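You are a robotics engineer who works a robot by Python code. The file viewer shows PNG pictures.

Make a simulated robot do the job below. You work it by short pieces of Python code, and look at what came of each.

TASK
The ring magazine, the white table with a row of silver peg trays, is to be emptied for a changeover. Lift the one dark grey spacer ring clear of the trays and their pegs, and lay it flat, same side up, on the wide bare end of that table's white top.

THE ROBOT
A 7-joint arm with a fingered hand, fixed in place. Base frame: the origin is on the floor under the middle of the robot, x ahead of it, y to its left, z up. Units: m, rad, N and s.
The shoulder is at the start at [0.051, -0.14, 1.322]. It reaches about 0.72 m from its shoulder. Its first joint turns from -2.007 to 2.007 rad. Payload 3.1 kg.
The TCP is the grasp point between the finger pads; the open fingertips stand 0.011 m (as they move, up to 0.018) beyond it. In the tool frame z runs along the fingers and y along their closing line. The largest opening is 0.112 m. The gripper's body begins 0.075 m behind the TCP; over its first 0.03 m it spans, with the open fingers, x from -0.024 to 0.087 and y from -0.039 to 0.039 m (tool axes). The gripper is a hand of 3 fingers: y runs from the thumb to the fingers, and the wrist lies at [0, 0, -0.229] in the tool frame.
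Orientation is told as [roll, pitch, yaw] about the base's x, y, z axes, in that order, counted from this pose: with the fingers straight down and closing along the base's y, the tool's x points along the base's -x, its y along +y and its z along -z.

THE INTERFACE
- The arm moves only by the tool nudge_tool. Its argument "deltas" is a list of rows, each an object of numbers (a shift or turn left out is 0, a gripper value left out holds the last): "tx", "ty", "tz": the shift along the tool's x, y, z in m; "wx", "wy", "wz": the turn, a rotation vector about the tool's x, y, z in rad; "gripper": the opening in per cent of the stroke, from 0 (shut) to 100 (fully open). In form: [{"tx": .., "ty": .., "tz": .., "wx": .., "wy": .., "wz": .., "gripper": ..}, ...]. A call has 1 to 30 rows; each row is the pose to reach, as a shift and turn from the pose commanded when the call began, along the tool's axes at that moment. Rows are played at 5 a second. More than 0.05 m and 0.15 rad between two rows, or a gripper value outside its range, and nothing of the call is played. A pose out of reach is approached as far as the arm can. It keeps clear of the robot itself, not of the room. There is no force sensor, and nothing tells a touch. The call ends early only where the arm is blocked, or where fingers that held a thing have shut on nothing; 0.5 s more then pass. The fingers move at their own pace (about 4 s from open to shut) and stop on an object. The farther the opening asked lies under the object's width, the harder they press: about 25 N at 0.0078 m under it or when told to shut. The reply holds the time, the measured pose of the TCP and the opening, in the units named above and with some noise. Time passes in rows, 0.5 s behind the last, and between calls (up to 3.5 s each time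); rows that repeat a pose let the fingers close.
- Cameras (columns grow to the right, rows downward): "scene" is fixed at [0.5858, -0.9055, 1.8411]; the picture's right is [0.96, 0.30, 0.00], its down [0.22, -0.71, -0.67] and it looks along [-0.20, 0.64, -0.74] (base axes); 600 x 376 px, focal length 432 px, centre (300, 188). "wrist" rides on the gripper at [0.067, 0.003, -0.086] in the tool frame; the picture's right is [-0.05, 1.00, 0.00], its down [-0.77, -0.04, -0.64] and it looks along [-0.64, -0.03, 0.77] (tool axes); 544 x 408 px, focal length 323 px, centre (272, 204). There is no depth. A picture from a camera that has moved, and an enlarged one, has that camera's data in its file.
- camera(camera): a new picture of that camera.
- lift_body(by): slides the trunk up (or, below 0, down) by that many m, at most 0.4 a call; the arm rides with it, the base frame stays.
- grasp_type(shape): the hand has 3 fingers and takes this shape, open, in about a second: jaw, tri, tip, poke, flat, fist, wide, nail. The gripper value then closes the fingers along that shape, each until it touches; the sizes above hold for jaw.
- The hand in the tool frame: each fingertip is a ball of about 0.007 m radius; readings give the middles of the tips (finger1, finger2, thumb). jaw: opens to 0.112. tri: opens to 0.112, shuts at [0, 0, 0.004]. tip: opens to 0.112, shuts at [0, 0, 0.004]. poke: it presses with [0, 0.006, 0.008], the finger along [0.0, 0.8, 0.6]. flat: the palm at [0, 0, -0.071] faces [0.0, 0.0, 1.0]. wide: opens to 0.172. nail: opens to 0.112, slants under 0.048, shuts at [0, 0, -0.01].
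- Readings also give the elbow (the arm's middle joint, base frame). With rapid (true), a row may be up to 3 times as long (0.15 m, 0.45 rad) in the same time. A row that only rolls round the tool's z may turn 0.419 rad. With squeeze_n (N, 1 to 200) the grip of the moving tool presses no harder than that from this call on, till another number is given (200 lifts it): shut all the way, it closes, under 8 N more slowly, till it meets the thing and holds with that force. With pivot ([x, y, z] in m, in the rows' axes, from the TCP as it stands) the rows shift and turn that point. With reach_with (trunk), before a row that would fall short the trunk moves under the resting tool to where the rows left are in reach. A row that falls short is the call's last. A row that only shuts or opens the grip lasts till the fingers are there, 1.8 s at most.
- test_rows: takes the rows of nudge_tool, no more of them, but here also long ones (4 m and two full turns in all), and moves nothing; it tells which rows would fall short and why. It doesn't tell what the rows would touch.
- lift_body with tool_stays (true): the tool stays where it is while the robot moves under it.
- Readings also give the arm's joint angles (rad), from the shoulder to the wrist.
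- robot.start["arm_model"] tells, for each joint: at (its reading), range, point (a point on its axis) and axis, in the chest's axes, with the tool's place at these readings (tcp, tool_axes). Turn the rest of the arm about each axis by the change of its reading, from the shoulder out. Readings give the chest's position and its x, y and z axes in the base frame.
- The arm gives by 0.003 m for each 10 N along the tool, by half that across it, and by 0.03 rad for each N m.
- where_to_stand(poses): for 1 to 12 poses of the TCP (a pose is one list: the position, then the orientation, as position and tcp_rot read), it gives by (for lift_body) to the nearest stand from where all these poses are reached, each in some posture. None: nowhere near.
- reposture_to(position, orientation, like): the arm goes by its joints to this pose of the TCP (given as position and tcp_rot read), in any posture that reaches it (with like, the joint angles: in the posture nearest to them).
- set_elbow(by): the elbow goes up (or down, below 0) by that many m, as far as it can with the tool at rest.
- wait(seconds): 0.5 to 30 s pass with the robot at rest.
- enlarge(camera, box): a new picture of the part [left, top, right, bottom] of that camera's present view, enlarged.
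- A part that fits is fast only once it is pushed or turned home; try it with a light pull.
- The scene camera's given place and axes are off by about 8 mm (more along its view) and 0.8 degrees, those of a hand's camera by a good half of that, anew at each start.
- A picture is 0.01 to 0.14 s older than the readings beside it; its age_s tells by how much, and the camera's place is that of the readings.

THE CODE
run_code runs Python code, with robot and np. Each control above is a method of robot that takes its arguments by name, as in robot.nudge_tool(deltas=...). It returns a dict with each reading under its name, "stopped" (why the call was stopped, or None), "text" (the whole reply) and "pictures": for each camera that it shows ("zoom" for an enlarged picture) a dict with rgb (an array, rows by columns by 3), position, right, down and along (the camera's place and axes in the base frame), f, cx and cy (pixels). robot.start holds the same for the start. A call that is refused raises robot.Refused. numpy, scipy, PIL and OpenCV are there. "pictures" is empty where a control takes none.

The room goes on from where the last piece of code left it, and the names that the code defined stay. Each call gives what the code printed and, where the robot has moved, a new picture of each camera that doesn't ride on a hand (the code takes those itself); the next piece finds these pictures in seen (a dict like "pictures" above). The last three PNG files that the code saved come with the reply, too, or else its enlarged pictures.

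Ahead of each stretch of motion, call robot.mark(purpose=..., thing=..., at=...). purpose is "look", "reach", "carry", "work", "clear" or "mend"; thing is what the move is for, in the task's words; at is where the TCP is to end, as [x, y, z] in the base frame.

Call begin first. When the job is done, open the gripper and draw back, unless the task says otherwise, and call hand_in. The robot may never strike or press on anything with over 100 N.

Request:
begin()

```text
The code runs in /workdir/runs/start0.
time: 0.0
position: [0.1828, -0.3013, 1.4501]
tcp_rot: [-0.002, 0.0, 0.002]
grip_width: 0.1121
shape: jaw
fingertips: [[0.0098, 0.0622, 0.0055], [-0.0091, 0.0619, 0.0045], [-0.0006, -0.0632, 0.0041]]
joint angles: [1.637, -0.757, -0.136, 1.408, 0.0, 1.869, -2.452]
elbow: [0.0546, -0.1415, 1.5766]
trunk travel left (down, up): [-0.919, 0.071]
chest position: [-0.0013, -0.0015, 1.3414]
chest axes: [[1.0, 0.0002, 0.0006], [-0.0002, 1.0, 0.0008], [-0.0006, -0.0008, 1.0]]
at 0 s; pictures: scene
```

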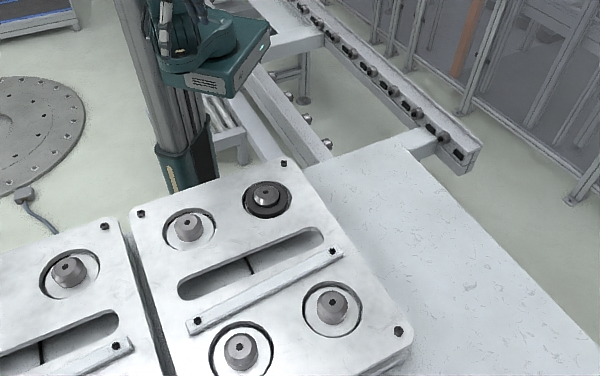

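```python
from PIL import Image
print({k:v for k,v in robot.start.items() if k not in('pictures',)})
s=robot.camera(camera='scene')['pictures']['scene']
w=robot.camera(camera='wrist')['pictures']['wrist']
print({k:v for k,v in s.items() if k!='rgb'});print({k:v for k,v in w.items() if k!='rgb'})
z=robot.enlarge(camera='scene',box=[217,165,317,235])['pictures']['zoom']
print({k:v for k,v in z.items() if k!='rgb'},z['rgb'].shape)
Image.fromarray(s['rgb']).resize((1200,752),Image.LANCZOS).save('s.png')
Image.fromarray(w['rgb']).save('w.png')
Image.fromarray(z['rgb']).save('z.png')
```

```text
{'stopped': None, 'text': 'time: 0.0\nposition: [0.1828, -0.3013, 1.4501]\ntcp_rot: [-0.002, 0.0, 0.002]\ngrip_width: 0.1121\nshape: jaw\nfingertips: [[0.0098, 0.0622, 0.0055], [-0.0091, 0.0619, 0.0045], [-0.0006, -0.0632, 0.0041]]\njoint angles: [1.637, -0.757, -0.136, 1.408, 0.0, 1.869, -2.452]\nelbow: [0.0546, -0.1415, 1.5766]\ntrunk travel left (down, up): [-0.919, 0.071]\nchest position: [-0.0013, -0.0015, 1.3414]\nchest axes: [[1.0, 0.0002, 0.0006], [-0.0002, 1.0, 0.0008], [-0.0006, -0.0008, 1.0]]', 'time': 0.0, 'position': [0.1828, -0.3013, 1.4501], 'tcp_rot': [-0.002, 0.0, 0.002], 'grip_width': 0.1121, 'shape': 'jaw', 'fingertips': [[0.0098, 0.0622, 0.0055], [-0.0091, 0.0619, 0.0045], [-0.0006, -0.0632, 0.0041]], 'joint angles': [1.637, -0.757, -0.136, 1.408, 0.0, 1.869, -2.452], 'elbow': [0.0546, -0.1415, 1.5766], 'trunk travel left (down, up)': [-0.919, 0.071], 'chest position': [-0.0013, -0.0015, 1.3414], 'chest axes': [[1.0, 0.0002, 0.0006], [-0.0002, 1.0, 0.0008], [-0.0006, -0.0008, 1.0]], 'arm_model': {'at': [1.6366, -0.7573, -0.13648, 1.40778, -0.00087, 1.8696, -2.45149], 'range': [[-1.95477, 1.95477], [-2.35619, 2.35619], [-0.31416, 2.70526], [0.03491, 2.56563], [-2.86234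, 2.86234], [-2.00713, 2.00713], [-3.00197, 3.00197]], 'point': [[0.0608, 0.001, -0.0999], [0.0516, -0.1387, -0.0198], [0.0516, -0.1387, 0.0002], [0.0525, -0.1393, 0.238], [0.0905, -0.1852, 0.2914], [0.1847, -0.2988, 0.337], [0.1846, -0.299, 0.267]], 'axis': [[-0.0006, -0.0008, -1.0], [-0.0006, -0.0008, -1.0], [0.7703, 0.6377, -0.001], [0.7703, 0.6377, -0.001], [0.6095, -0.7358, 0.2952], [0.7704, 0.6375, -0.0018], [-0.0008, -0.0018, -1.0]], 'slides': [False, False, False, False, False, False, False], 'tcp': [0.1845, -0.2993, 0.1083], 'tool_axes': [[-1.0, -0.0011, 0.0008], [-0.0011, 1.0, -0.0018], [-0.0008, -0.0018, -1.0]]}}
{'position': array([ 0.5858, -0.9055,  1.8411]), 'right': array([0.9554, 0.2953, 0.    ]), 'down': array([ 0.2194, -0.71  , -0.6692]), 'along': array([-0.1976,  0.6393, -0.7431]), 'f': 432.0, 'cx': 300.0, 'cy': 188.0, 'age_s': 0.028}
{'position': array([ 0.1154, -0.3006,  1.5367]), 'right': array([4.50e-02, 9.99e-01, 1.00e-04]), 'down': array([ 0.7715, -0.0348,  0.6354]), 'along': array([ 0.6347, -0.0285, -0.7722]), 'f': 323.4, 'cx': 272.0, 'cy': 204.0, 'age_s': 0.027}
{'position': array([ 0.5858, -0.9055,  1.8411]), 'right': array([0.9554, 0.2953, 0.    ]), 'down': array([ 0.2194, -0.71  , -0.6692]), 'along': array([-0.1976,  0.6393, -0.7431]), 'f': 2320.7, 'cx': 477.3, 'cy': 123.5, 'age_s': 0.028} (376, 600, 3)
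at 0 s; pictures: s.png, w.png, z.png
```

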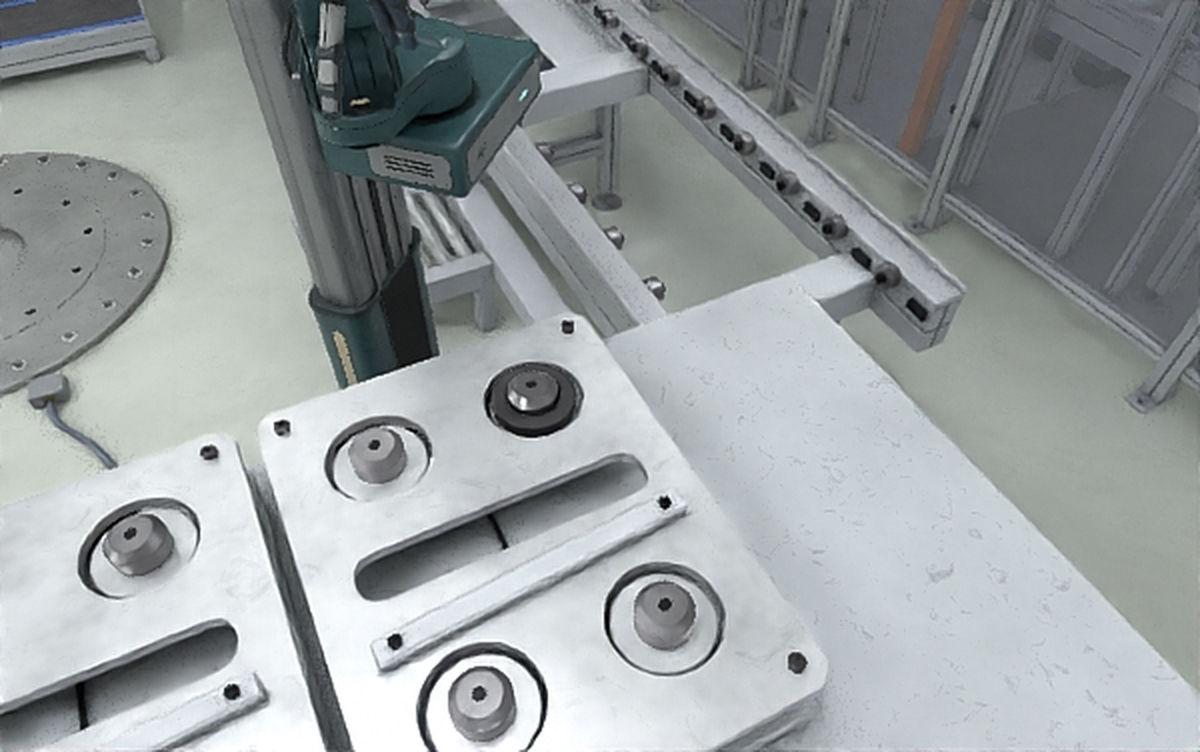

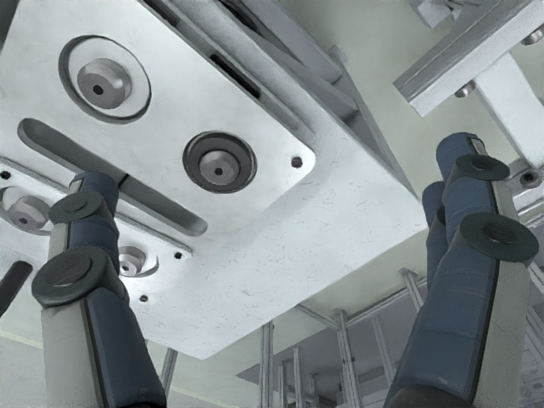

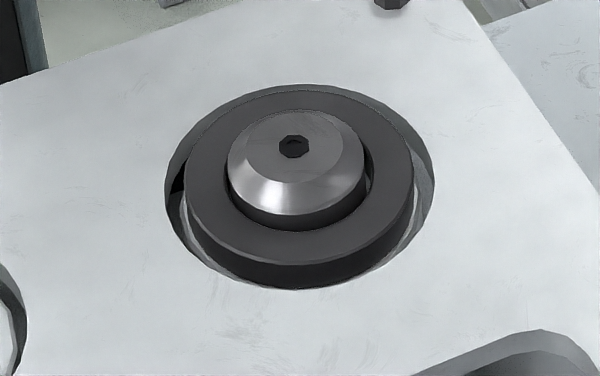

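```python
zs=z
zw=robot.enlarge(camera='wrist',box=[170,124,270,199])['pictures']['zoom']
print({k:v for k,v in zw.items() if k!='rgb'},zw['rgb'].shape)
zw2=robot.enlarge(camera='wrist',box=[160,30,440,240])['pictures']['zoom']
Image.fromarray(zw['rgb']).resize((1088,816),Image.LANCZOS).save('a.png')
Image.fromarray(zw2['rgb']).resize((1088,816),Image.LANCZOS).save('b.png')
Image.fromarray(zs['rgb']).resize((1200,752),Image.LANCZOS).save('c.png')
```

```text
{'position': array([ 0.1154, -0.3006,  1.5367]), 'right': array([4.50e-02, 9.99e-01, 1.00e-04]), 'down': array([ 0.7715, -0.0348,  0.6354]), 'along': array([ 0.6347, -0.0285, -0.7722]), 'f': 1759.5, 'cx': 554.9, 'cy': 435.2, 'age_s': 0.027} (408, 544, 3)
at 0 s; pictures: a.png, b.png, c.png
```

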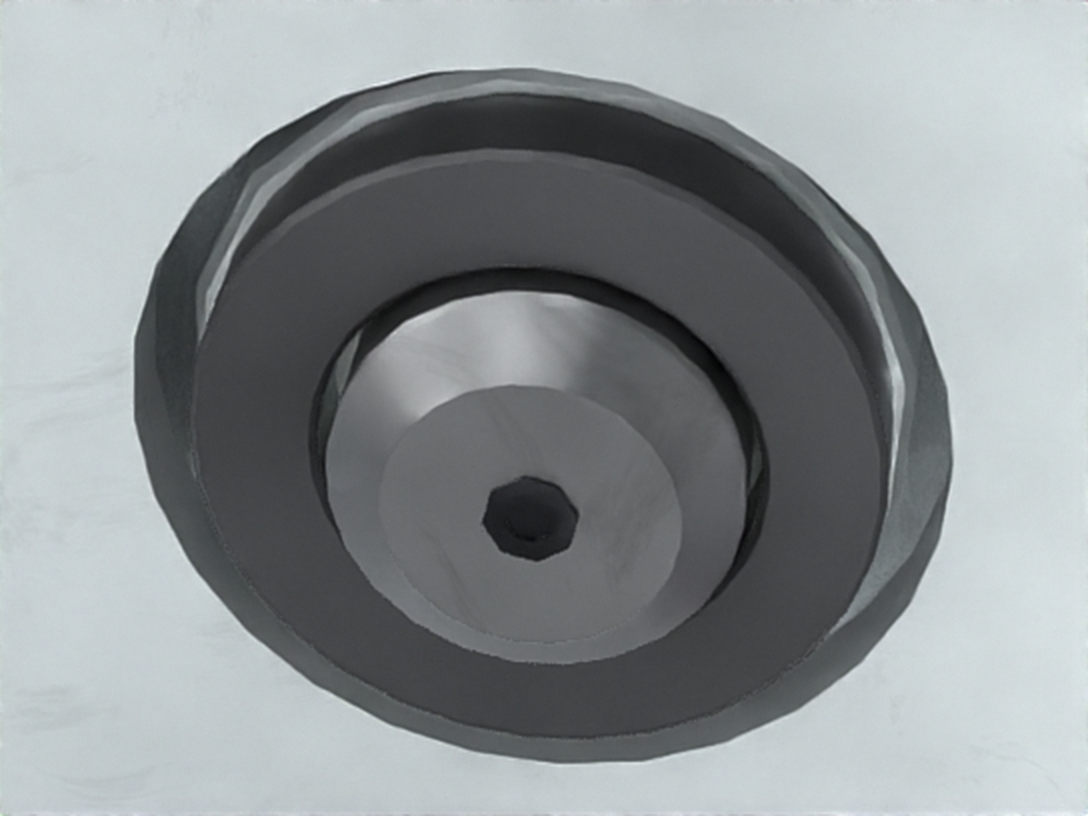

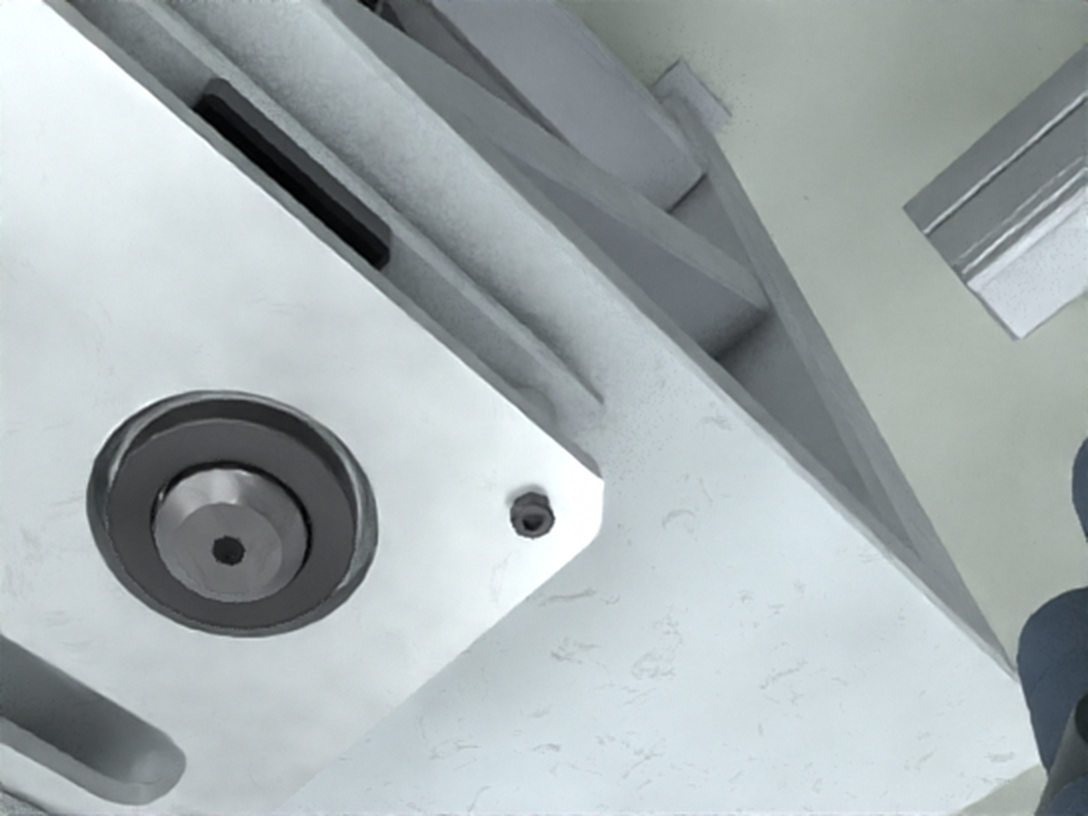

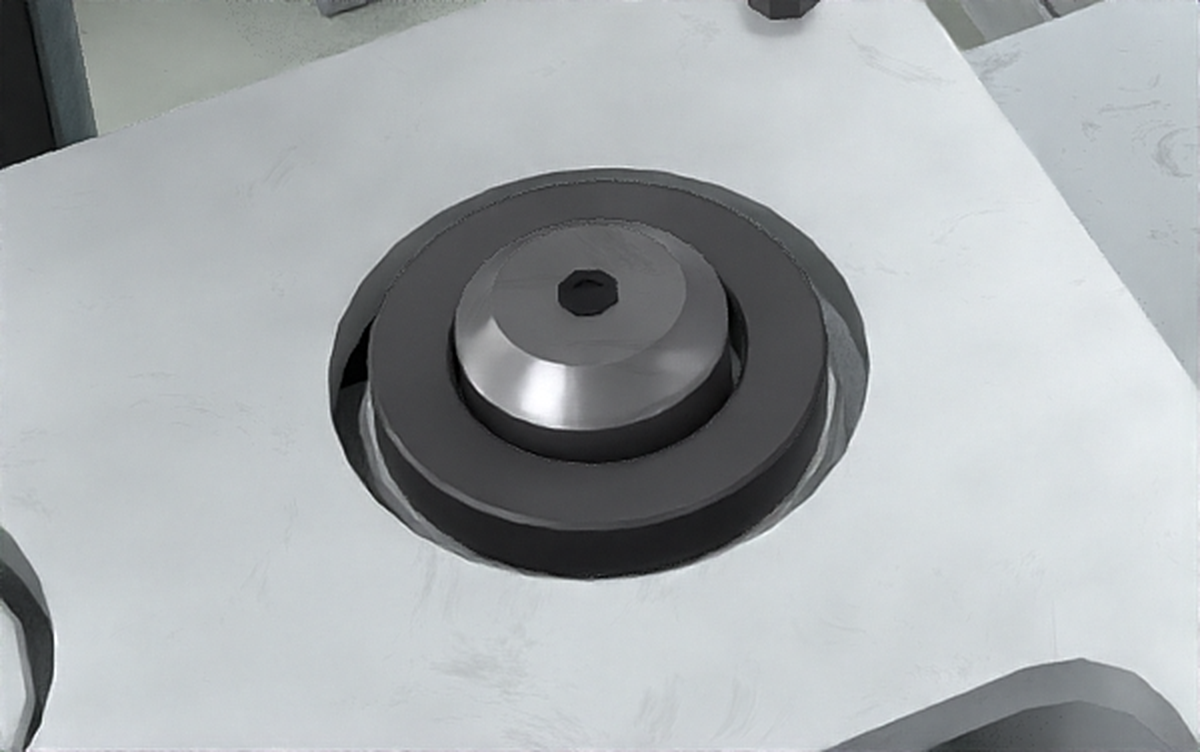

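```python
def ray(c,u,v):
    d=c['along']+c['right']*(u-c['cx'])/c['f']+c['down']*(v-c['cy'])/c['f']
    return np.array(c['position']),d/np.linalg.norm(d)
def tri(*rs):
    A=np.zeros((3,3));b=np.zeros(3)
    for o,d in rs:
        M=np.eye(3)-np.outer(d,d);A+=M;b+=M@o
    p=np.linalg.solve(A,b)
    return p,[np.linalg.norm(np.cross(p-o,d)) for o,d in rs]
def onz(c,u,v,z):
    o,d=ray(c,u,v);return o+d*(z-o[2])/d[2]
def proj(c,p):
    q=np.array(p)-c['position'];zz=q@c['along']
    return np.stack([c['cx']+c['f']*(q@c['right'])/zz,c['cy']+c['f']*(q@c['down'])/zz],-1)
np.set_printoptions(precision=4,suppress=True)
print('peg',tri(ray(zs,294,146),ray(zw,265,259)))
print('screw',tri(ray(s,284,162.5),ray(zw2,266,260)))
print('peg2',tri(ray(s,187.5,222),ray(w,98,90)))
print('peg3',tri(ray(s,332.5,302),ray(w,125,268)))
print('screw bar',tri(ray(s,332.5,251),ray(w,178,256)))
print('screw4',tri(ray(s,398.5,330),ray(w,143,299)))
print('table corner',tri(ray(s,398,141),ray(w,425,228)))
z2=robot.enlarge(camera='scene',box=[270,110,470,235])['pictures']['zoom']
z3=robot.enlarge(camera='scene',box=[360,226,600,376])['pictures']['zoom']
zw3=robot.enlarge(camera='wrist',box=[110,170,430,410-2])['pictures']['zoom']
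Image.fromarray(z2['rgb']).resize((1200,752),Image.LANCZOS).save('a.png')
Image.fromarray(z3['rgb']).resize((1200,752),Image.LANCZOS).save('b.png')
Image.fromarray(zw3['rgb']).resize((1088,816),Image.LANCZOS).save('c.png')
```

```text
peg (array([ 0.3478, -0.3777,  1.1879]), [np.float64(0.003298694856880803), np.float64(0.0032986948568808003)])
screw (array([ 0.3505, -0.2749,  1.174 ]), [np.float64(0.004583974563690455), np.float64(0.004583974563690512)])
peg2 (array([ 0.234 , -0.4922,  1.1906]), [np.float64(0.0012532862262348413), np.float64(0.0012532862262348034)])
peg3 (array([ 0.5363, -0.5676,  1.1832]), [np.float64(0.0015073875906442462), np.float64(0.001507387590644182)])
screw bar (array([ 0.5112, -0.4708,  1.1831]), [np.float64(0.002149563423308017), np.float64(0.002149563423308054)])
screw4 (array([ 0.6494, -0.5758,  1.1673]), [np.float64(0.0016121728713027546), np.float64(0.0016121728713028797)])
table corner (array([ 0.5787, -0.0119,  1.0708]), [np.float64(0.00474574619437428), np.float64(0.004745746194374234)])
at 0 s; pictures: a.png, b.png, c.png
```

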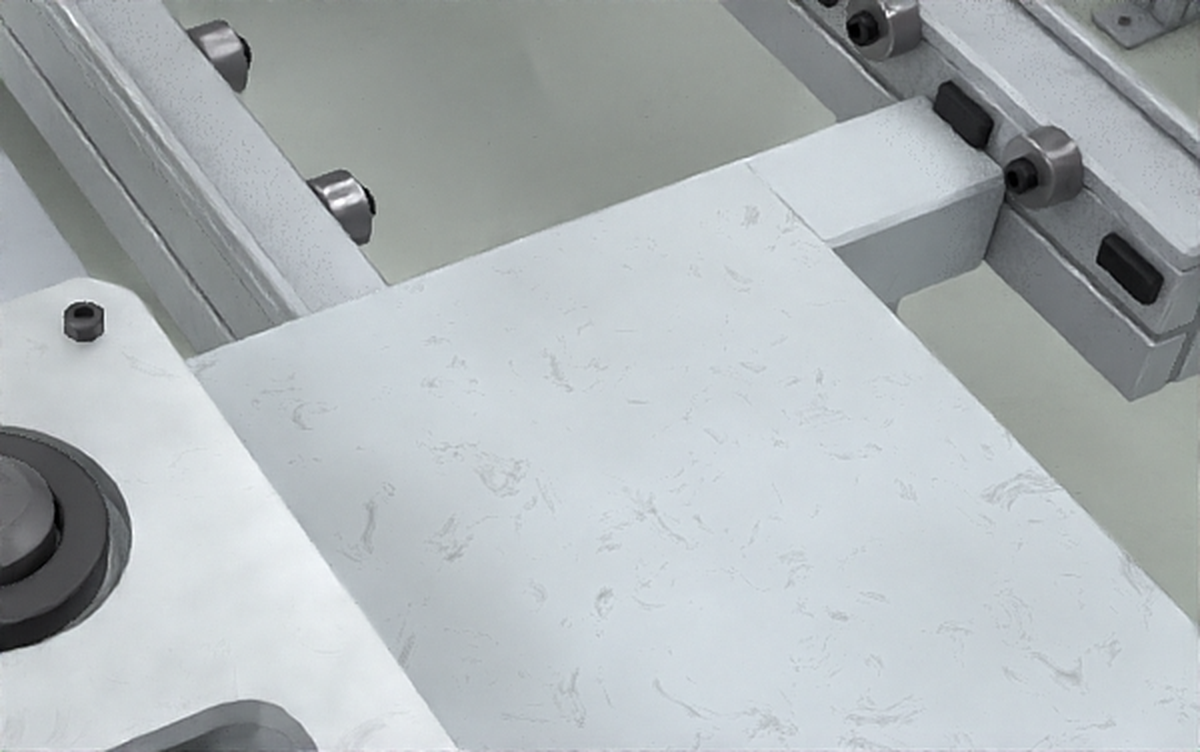

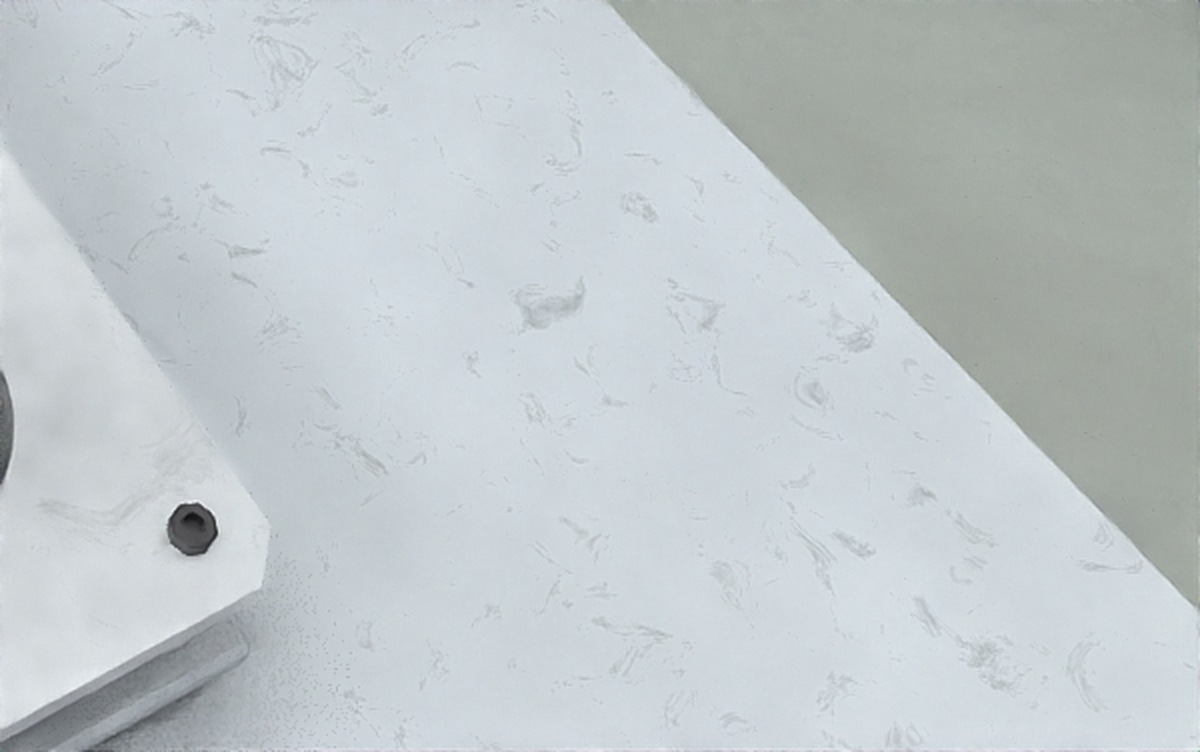

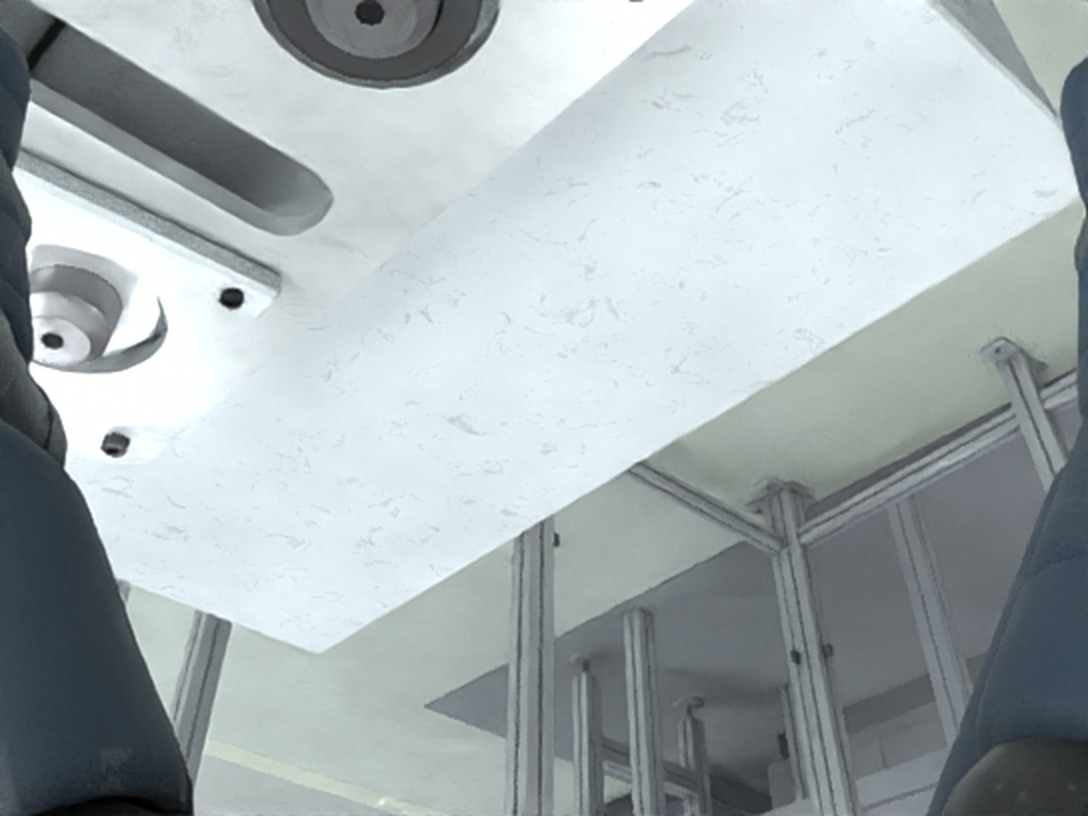

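```python
from scipy.optimize import least_squares
import cv2
print(tri(ray(z3,275,152.5),ray(zw3,232.5,212.5)))
print(tri(ray(z2,250,236),ray(zw3,371,55)))
print(tri(ray(z3,141.5,30),ray(zw3,290,156)))
print(tri(ray(z2,150,207),ray(zw2,340,259)))
# circles (pixel coords in 2x images)
S=dict(pocket=[(329,390),(340,325),(400,243),(500,185),(620,168),(740,193),(820,252),(862,320),(870,375),(850,445),(790,510),(600,580),(440,547),(370,490),(338,435)],
 ring=[(369,360),(385,295),(440,229),(520,191),(610,180),(700,198),(780,250),(817,300),(826,355),(810,420),(755,483),(680,519),(590,530),(500,514),(420,467),(378,408)],
 inner=[(449,345),(470,410),(530,452),(600,463),(680,440),(735,390),(747,340),(735,295)],
 cham=[(455,325),(480,388),(530,421),(590,430),(660,412),(715,362),(727,315),(700,258),(470,275)],
 top=[(492,295),(510,341),(575,365),(640,352),(680,315),(686,285),(665,243),(600,221),(530,237)])
W=dict(pocket=[(134,390),(155,268),(235,162),(360,92),(520,68),(680,103),(820,188),(915,310),(953,460),(915,595),(820,690),(720,742),(600,763),(470,748),(320,686),(210,590),(150,485)],
 ring=[(193,420),(210,310),(280,222),(390,165),(510,148),(640,170),(760,238),(850,345),(884,470),(860,590),(780,680),(690,722),(580,738),(450,718),(330,662),(240,570),(205,495)],
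 inner=[(309,430),(330,360),(400,297),(520,266),(640,290),(730,365),(769,470),(750,550)],
 cham=[(326,460),(350,375),(420,314),(520,290),(620,308),(705,370),(747,470),(725,580),(660,640),(560,663),(460,645),(370,580)],
 top=[(379,490),(410,424),(510,385),(600,405),(665,465),(682,525),(655,595),(550,642),(450,615),(395,555)])
def fit(c,P,ztop):
    # common axis; heights and radii free
    names=list(P)
    def res(x):
        r=[]
        for i,n in enumerate(names):
            zz=ztop if n=='top' else x[2+2*i]
            for u,v in P[n]:
                p=onz(c,u/2,v/2,zz);r.append(np.hypot(*(p[:2]-x[:2]))-x[3+2*i])
        return r
    x0=[.348,-.378]+[1.17,.03]*len(names)
    o=least_squares(res,x0);print(o.x[:2],np.std(o.fun))
    for i,n in enumerate(names):print(n,o.x[2+2*i:4+2*i])
fit(zs,S,1.188);fit(zw,W,1.188)
```

```text
(array([ 0.7833, -0.3919,  1.0645]), [np.float64(0.0008294046472636602), np.float64(0.0008294046472634498)])
(array([ 0.5011, -0.2094,  1.068 ]), [np.float64(0.004698949384222802), np.float64(0.004698949384222672)])
(array([ 0.6654, -0.3047,  1.0651]), [np.float64(0.0023478742519034185), np.float64(0.0023478742519033764)])
(array([ 0.4172, -0.2045,  1.0714]), [np.float64(0.003942347422976884), np.float64(0.00394234742297705)])
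[ 0.3504 -0.3745] 0.0005514405830678003
pocket [1.1665 0.0516]
ring [1.1713 0.0438]
inner [1.1724 0.0285]
cham [1.1792 0.026 ]
top [1.1726 0.0182]
[ 0.3446 -0.3797] 0.000336747163045706
pocket [1.1717 0.0496]
ring [1.1764 0.042 ]
inner [1.1771 0.0276]
cham [1.1811 0.0261]
top [1.1246 0.018 ]
at 0 s; pictures: none, as the robot has not moved
```

```python
e1=robot.enlarge(camera='wrist',box=[45,28,175,128])['pictures']['zoom']
e2=robot.enlarge(camera='scene',box=[282,275,382,345])['pictures']['zoom']
f1=robot.enlarge(camera='wrist',box=[390,115,540,240])['pictures']['zoom']
f2=robot.enlarge(camera='wrist',box=[20,150,170,275])['pictures']['zoom']
Image.fromarray(e1['rgb']).resize((1088,816),Image.LANCZOS).save('a.png')
Image.fromarray(e2['rgb']).resize((1200,752),Image.LANCZOS).save('b.png')
Image.fromarray(np.hstack([f2['rgb'],f1['rgb']])).save('c.png')
```

```text
at 0 s; pictures: a.png, b.png, c.png
```

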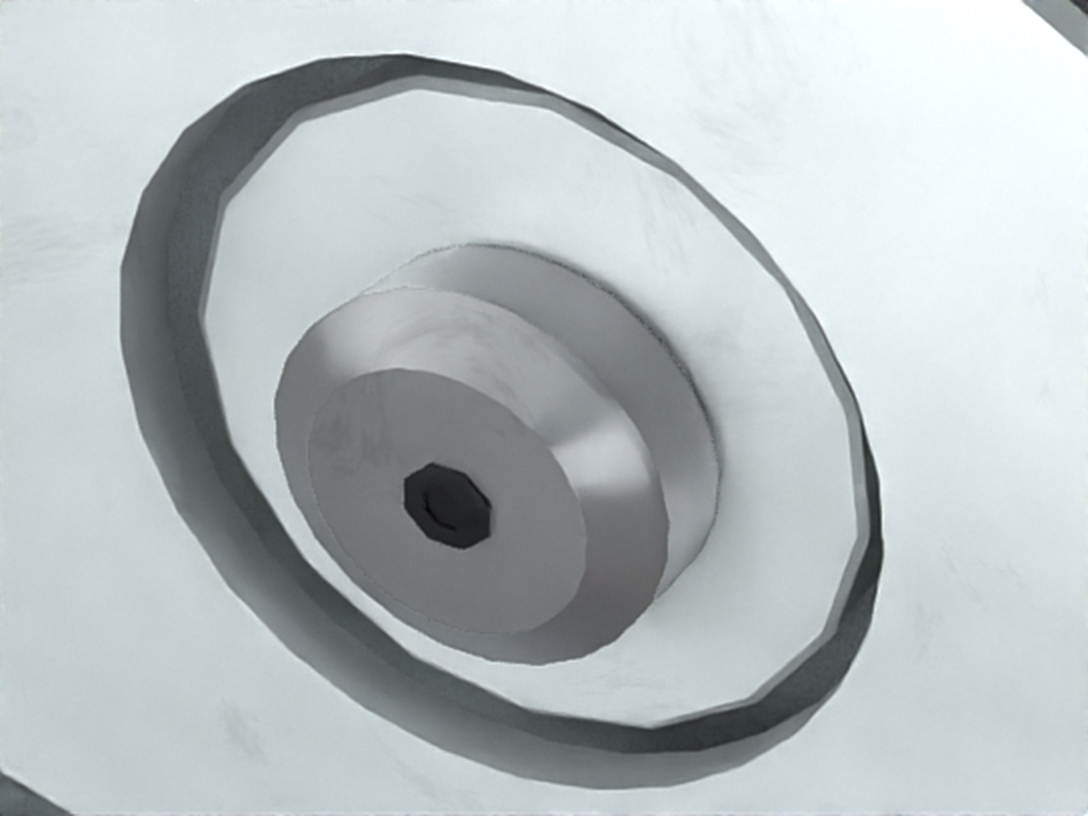

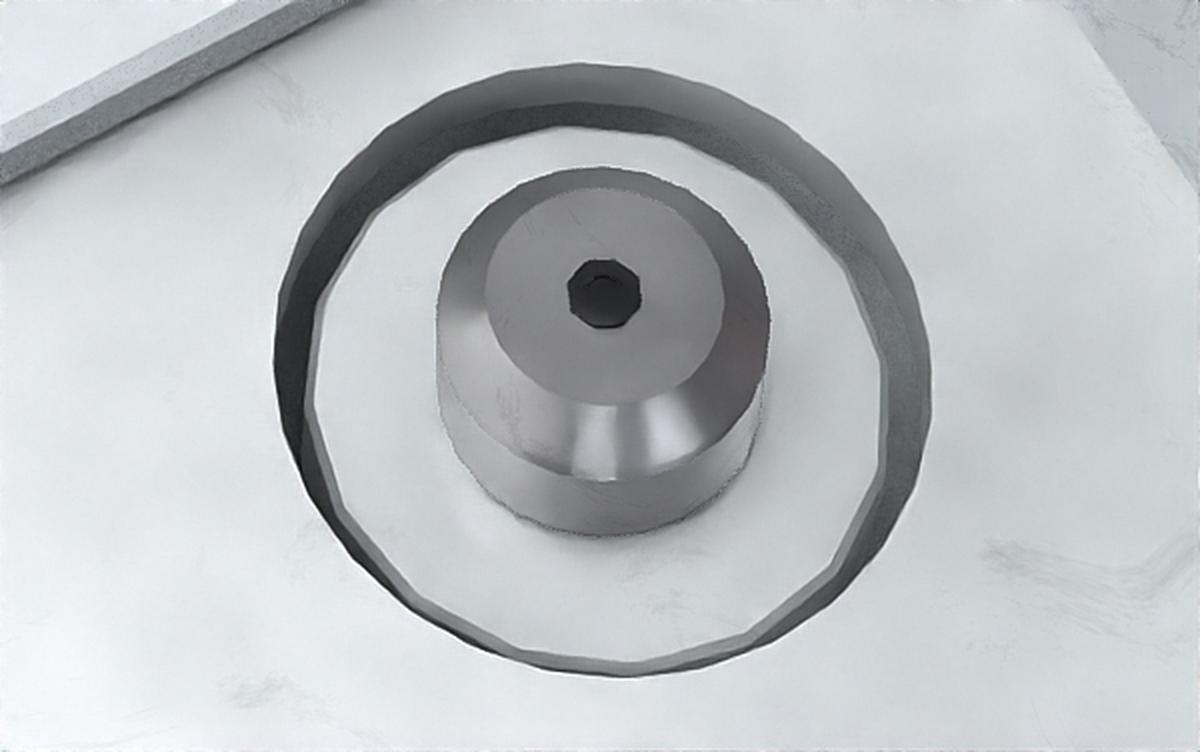

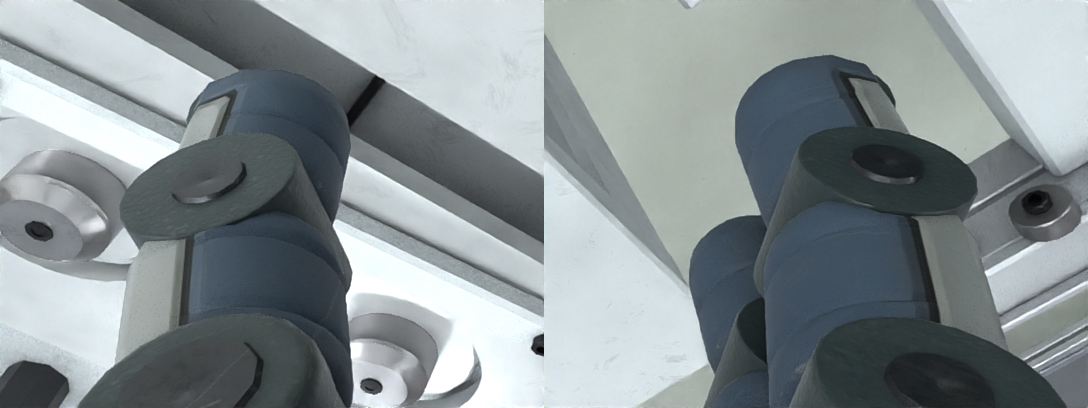

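```python
from scipy.spatial.transform import Rotation as Rot
def adj(c,x):
    R=Rot.from_rotvec(x[3:6]).as_matrix();d=dict(c)
    d['position']=np.array(c['position'])+x[:3]
    for k in('right','down','along'):d[k]=R@c[k]
    return d
# more precise correspondences through enlarged pictures
def dark_center(cam,u,v,h=8):
    W_,H_=(600,376) if cam=='scene' else (544,408)
    bw=W_/6;bh=H_/6
    l=int(np.clip(u-bw/2,0,W_-bw-1));t=int(np.clip(v-bh/2,0,H_-bh-1))
    return robot.enlarge(camera=cam,box=[l,t,l+int(bw)+1,t+int(bh)+1])['pictures']['zoom']
E1=dict(pocket=[(121,270),(143,190),(185,130),(245,85),(320,59),(405,54),(500,72),(600,113),(878,480),(884,555),(876,615),(850,675),(815,715),(765,752),(700,778),(620,788),(520,775),(410,735),(300,665),(215,575),(160,480),(123,350)],
 top=[(308,440),(330,392),(395,368),(470,385),(540,435),(580,500),(583,570),(555,615),(500,634),(430,620),(360,570),(318,500)],
 cham=[(275,410),(288,357),(330,312),(400,288),(480,300),(570,355),(640,440),(667,530),(655,600),(610,645),(540,664),(460,650),(380,605),(315,535),(285,470)],
 base=[(420,255),(480,244),(560,260),(640,315),(700,390),(720,470),(705,545)])
E2=dict(pocket=[(274,360),(283,290),(310,215),(370,140),(440,95),(510,71),(585,63),(660,71),(740,97),(820,150),(880,220),(920,310),(931,400),(915,480),(870,560),(810,620),(720,663),(620,677),(520,663),(420,615),(340,545),(295,455)],
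 top=[(486,285),(505,230),(550,197),(605,188),(670,207),(712,255),(723,305),(705,358),(660,394),(605,405),(545,390),(500,345)],
 cham=[(438,310),(455,245),(510,190),(600,167),(690,187),(750,245),(771,320),(755,395),(690,458),(605,481),(520,462),(455,395)],
 base=[(445,430),(480,490),(540,527),(600,536),(680,520),(740,470),(762,420)])
names=['pocket','ring','inner','cham','top','base']
pairs=[((z3,275,152.5),(zw3,232.5,212.5),'T'),((z2,250,236),(zw3,371,55),'T'),((z3,141.5,30),(zw3,290,156),'T'),((z2,150,207),(zw2,340,259),'T'),
((z2,42,156),(zw2,266,261),'S'),((z3,96.5,261),(zw3,57,224),'S'),((s,187.5,222),(e1,224,253),'P'),((e2,302,147),(zw3,26,170.5),'P'),((zs,294,146),(zw,265,259),'P'),((s,332.5,251),(zw3,116,150),'B')]
def unpack(x):
    return x[:6],x[6:12],x[12:20].reshape(4,2),dict(zip(names,x[20:32].reshape(6,2))),dict(zip('TSB',x[32:35]))
def res(x):
    a,b,C,G,H=unpack(x);H['P']=G['top'][0];r=[]
    for c,P,ci in((adj(zs,a),S,0),(adj(zw,b),W,0),(adj(e1,b),E1,2),(adj(e2,a),E2,3)):
        for n in P:
            cc=C[1] if n in('ring','inner') else C[ci]
            for u,v in P[n]:
                p=onz(c,u/2,v/2,G[n][0]);r.append((np.hypot(*(p[:2]-cc))-G[n][1])/.0004)
    for p,q,k in pairs:
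        d=onz(adj(p[0],a),p[1],p[2],H[k])-onz(adj(q[0],b),q[1],q[2],H[k])
        r+=list(d[:2]/(.003 if k=='T' else .001))
    r+=list(a[:3]/.007)+list(a[3:]/.01)+list(b[:3]/.004)+list(b[3:]/.006)
    return r
x0=np.r_[np.zeros(12),.348,-.378,.348,-.378,.234,-.492,.536,-.568,1.168,.05,1.173,.043,1.173,.028,1.18,.026,1.188,.018,1.16,.026,1.068,1.172,1.183]
o=least_squares(res,x0);print(np.std(o.fun))
for t in unpack(o.x):print(t)
print(np.sqrt(np.diag(np.linalg.inv(o.jac.T@o.jac))))
X0=o.x
```

```text
1.240642270303361
[-0.0116  0.0159 -0.0149 -0.0031 -0.0033  0.0125]
[ 0.0038 -0.0052  0.0049 -0.0035  0.0026 -0.0048]
[[ 0.3444 -0.3863]
 [ 0.3452 -0.3867]
 [ 0.2341 -0.498 ]
 [ 0.5265 -0.5695]]
{'pocket': array([1.179 , 0.0493]), 'ring': array([1.1836, 0.0417]), 'inner': array([1.1846, 0.0273]), 'cham': array([1.1902, 0.0251]), 'top': array([1.198 , 0.0175]), 'base': array([1.1702, 0.0249])}
{'T': np.float64(1.085485243614373), 'S': np.float64(1.1848751568516354), 'B': np.float64(1.1967070409752858)}
[0.0054 0.0059 0.0043 0.0026 0.0026 0.0049 0.0037 0.0038 0.0036 0.0022
 0.002  0.0048 0.0037 0.0037 0.0038 0.0037 0.0035 0.0036 0.0047 0.004
 0.0058 0.0005 0.0057 0.0004 0.0057 0.0003 0.0057 0.0003 0.0056 0.0002
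 0.0059 0.0003 0.0069 0.0058 0.0057]
at 0 s; pictures: none, as the robot has not moved
```

```python
cmd=np.array(robot.start['position'])
def row(d,g=None):
    r=dict(tx=float(-d[0]),ty=float(d[1]),tz=float(-d[2]))
    if g is not None:r['gripper']=float(g)
    return r
pts=[(.34,-.383,1.25),(.345,-.385,1.19),(.345,-.385,1.26),(.555,-.22,1.24),(.555,-.22,1.095)]
t=robot.test_rows(deltas=[row(np.array(p)-cmd) for p in pts]);print(t['text'])
print(robot.where_to_stand(poses=[list(p)+[0,0,0] for p in pts])['text'])
```

```text
every row is in reach
fingertips at the last pose, as now bent (base frame): [[0.546, -0.157, 1.09], [0.566, -0.157, 1.09], [0.556, -0.282, 1.091]]
by: None
at 0 s; pictures: scene
```

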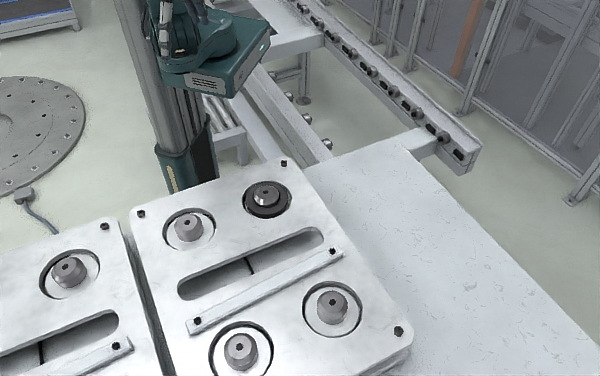

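```python
for p in pts+[(.53,-.2,1.095),(.52,-.2,1.095),(.51,-.19,1.095)]:
    print(p,robot.where_to_stand(poses=[list(p)+[0,0,0]])['text'])
for q in [(.57,-.23),(.59,-.24),(.61,-.25)]:
    t=robot.test_rows(deltas=[row(np.array(p)-cmd) for p in pts[:3]+[q+(1.24,),q+(1.08,)]]);print(q,t['text'])
```

```text
(0.34, -0.383, 1.25) by: 0.0
(0.345, -0.385, 1.19) by: 0.0
(0.345, -0.385, 1.26) by: 0.0
(0.555, -0.22, 1.24) by: None
(0.555, -0.22, 1.095) by: None
(0.53, -0.2, 1.095) by: None
(0.52, -0.2, 1.095) by: None
(0.51, -0.19, 1.095) by: 0.0
(0.57, -0.23) every row is in reach
fingertips at the last pose, as now bent (base frame): [[0.561, -0.167, 1.075], [0.581, -0.167, 1.075], [0.571, -0.292, 1.076]]
(0.59, -0.24) every row is in reach
fingertips at the last pose, as now bent (base frame): [[0.581, -0.177, 1.075], [0.601, -0.177, 1.075], [0.591, -0.302, 1.076]]
(0.61, -0.25) would fall short: row 4, 5 (row 4: the arm is stretched; short by 0.024 m and 0.0 rad; another posture of the arm reaches the last pose; with reach_with the robot looks for a place from which the rows are in reach)
fingertips at the last pose, as now bent (base frame): [[0.601, -0.187, 1.075], [0.621, -0.187, 1.075], [0.611, -0.312, 1.076]]
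at 0 s; pictures: scene
```

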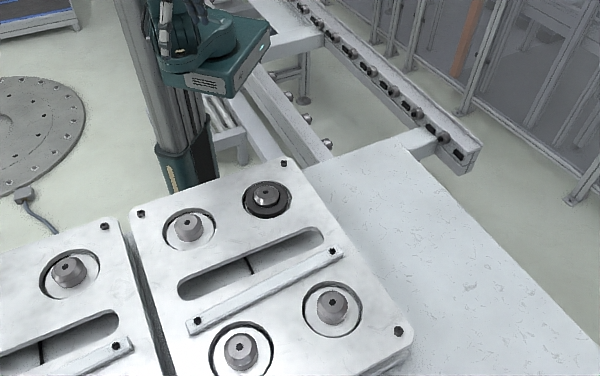

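```python
grip=100.
def show(r):print(r['text'],'\nstopped',r['stopped'])
def play(P,G=None,**kw):
    global cmd,grip
    rows=[row(np.array(p)-cmd,None if G is None else G[i]) for i,p in enumerate(P)]
    r=robot.nudge_tool(deltas=rows,**kw)
    cmd=np.array(P[-1],float)
    if G is not None:grip=G[-1]
    show(r);return r
def ease(n):
    t=np.arange(1,n+1)/n;return t*t*(3-2*t)
def bez(C,n):
    from math import comb
    C=np.array(C,float);k=len(C)-1
    return [sum(comb(k,i)*t**i*(1-t)**(k-i)*C[i] for i in range(k+1)) for t in ease(n)]
hov=np.array([.340,-.383,1.255])
robot.mark(purpose='reach',thing='dark grey spacer ring',at=[.345,-.385,1.19])
P=bez([cmd,[.32,-.373,1.40],hov],12)
r1=play(P,list(100+(86-100)*ease(12)))
w1=robot.camera(camera='wrist')['pictures']['wrist']
print({k:v for k,v in w1.items() if k!='rgb'})
Image.fromarray(w1['rgb']).resize((1088,816),Image.LANCZOS).save('a.png')
```

```text
time: 3.5
position: [0.3413, -0.3829, 1.2545]
tcp_rot: [-0.002, 0.0, 0.002]
grip_width: 0.0942
shape: jaw
fingertips: [[0.0097, 0.0555, 0.0042], [-0.0108, 0.0546, 0.0043], [0.0002, -0.0571, 0.0031]]
joint angles: [1.457, -0.717, 0.463, 1.491, 0.0, 1.187, -2.313]
elbow: [0.1794, -0.2287, 1.5364]
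joints allow a turn about the tool's z of: [5.585, -0.698]
trunk travel left (down, up): [-0.919, 0.071]
chest position: [0.0004, -0.002, 1.3422]
chest axes: [[1.0, 0.0, -0.0003], [0.0, 1.0, 0.0012], [0.0003, -0.0012, 1.0]] 
stopped None
{'position': array([ 0.2745, -0.3812,  1.341 ]), 'right': array([ 0.0465,  0.9989, -0.0013]), 'down': array([ 0.7711, -0.0351,  0.6356]), 'along': array([ 0.6349, -0.0305, -0.772 ]), 'f': 323.4, 'cx': 272.0, 'cy': 204.0, 'age_s': 0.017}
at 4 s; pictures: scene, a.png
```

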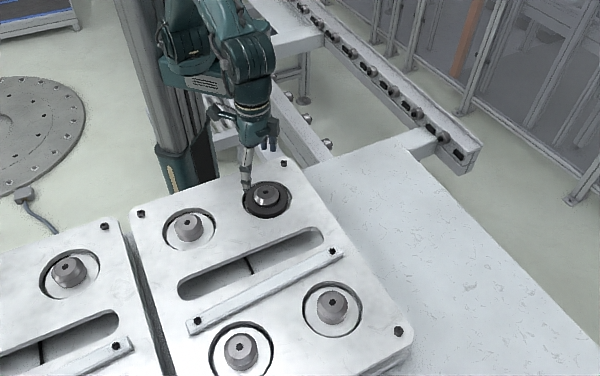

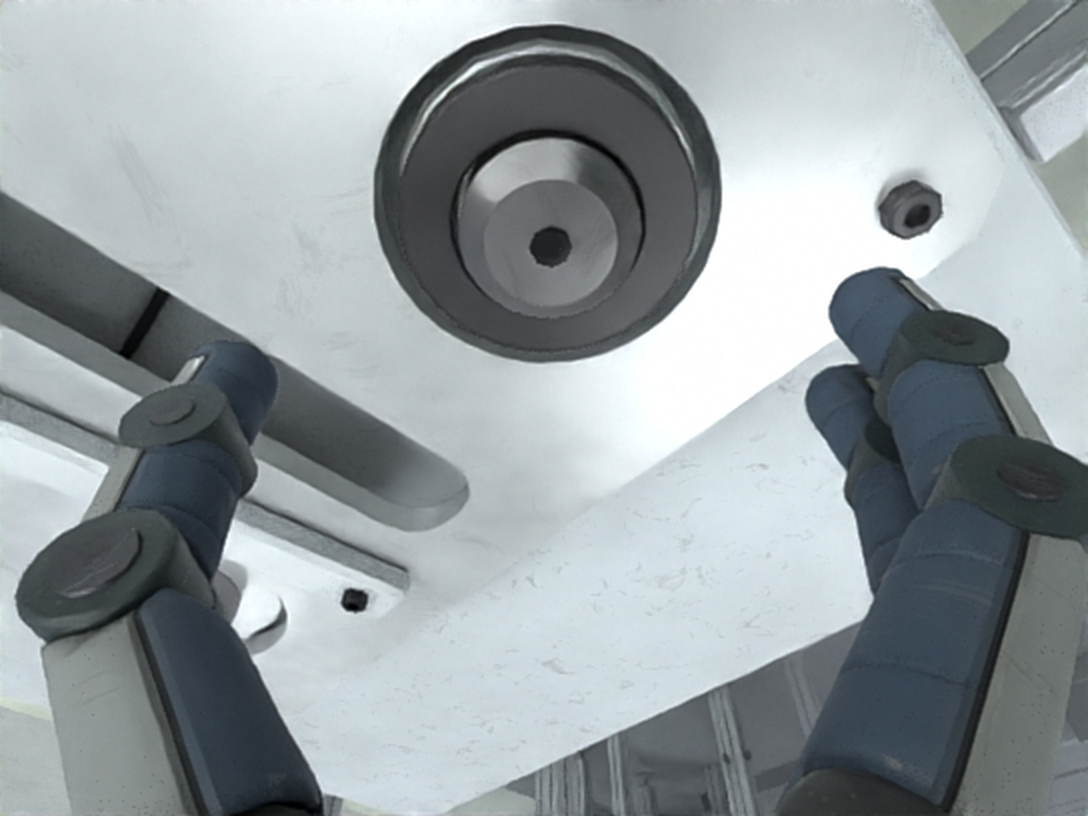

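```python
rr=robot.enlarge(camera='wrist',box=[152,6,396,189]);h1=rr['pictures']['zoom'];print(rr['text'])
h2=robot.enlarge(camera='wrist',box=[140,170,440,395])['pictures']['zoom']
h3=robot.enlarge(camera='scene',box=[195,125,345,225])['pictures']['zoom']
for c in(h1,h2,h3):print({k:v for k,v in c.items() if k!='rgb'})
Image.fromarray(h1['rgb']).resize((1088,816),Image.LANCZOS).save('a.png')
Image.fromarray(h2['rgb']).resize((1088,816),Image.LANCZOS).save('b.png')
Image.fromarray(h3['rgb']).resize((1200,752),Image.LANCZOS).save('c.png')
```

```text
2.23 times; it has an f, cx and cy of its own
{'position': array([ 0.2745, -0.3812,  1.341 ]), 'right': array([ 0.0465,  0.9989, -0.0013]), 'down': array([ 0.7711, -0.0351,  0.6356]), 'along': array([ 0.6349, -0.0305, -0.772 ]), 'f': 721.1, 'cx': 267.5, 'cy': 441.4, 'age_s': 0.017}
{'position': array([ 0.2745, -0.3812,  1.341 ]), 'right': array([ 0.0465,  0.9989, -0.0013]), 'down': array([ 0.7711, -0.0351,  0.6356]), 'along': array([ 0.6349, -0.0305, -0.772 ]), 'f': 586.5, 'cx': 239.4, 'cy': 61.7, 'age_s': 0.017}
{'position': array([ 0.5858, -0.9055,  1.8411]), 'right': array([0.9554, 0.2953, 0.    ]), 'down': array([ 0.2194, -0.71  , -0.6692]), 'along': array([-0.1976,  0.6393, -0.7431]), 'f': 1624.5, 'cx': 412.8, 'cy': 236.9, 'age_s': 0.052}
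at 4 s; pictures: a.png, b.png, c.png
```

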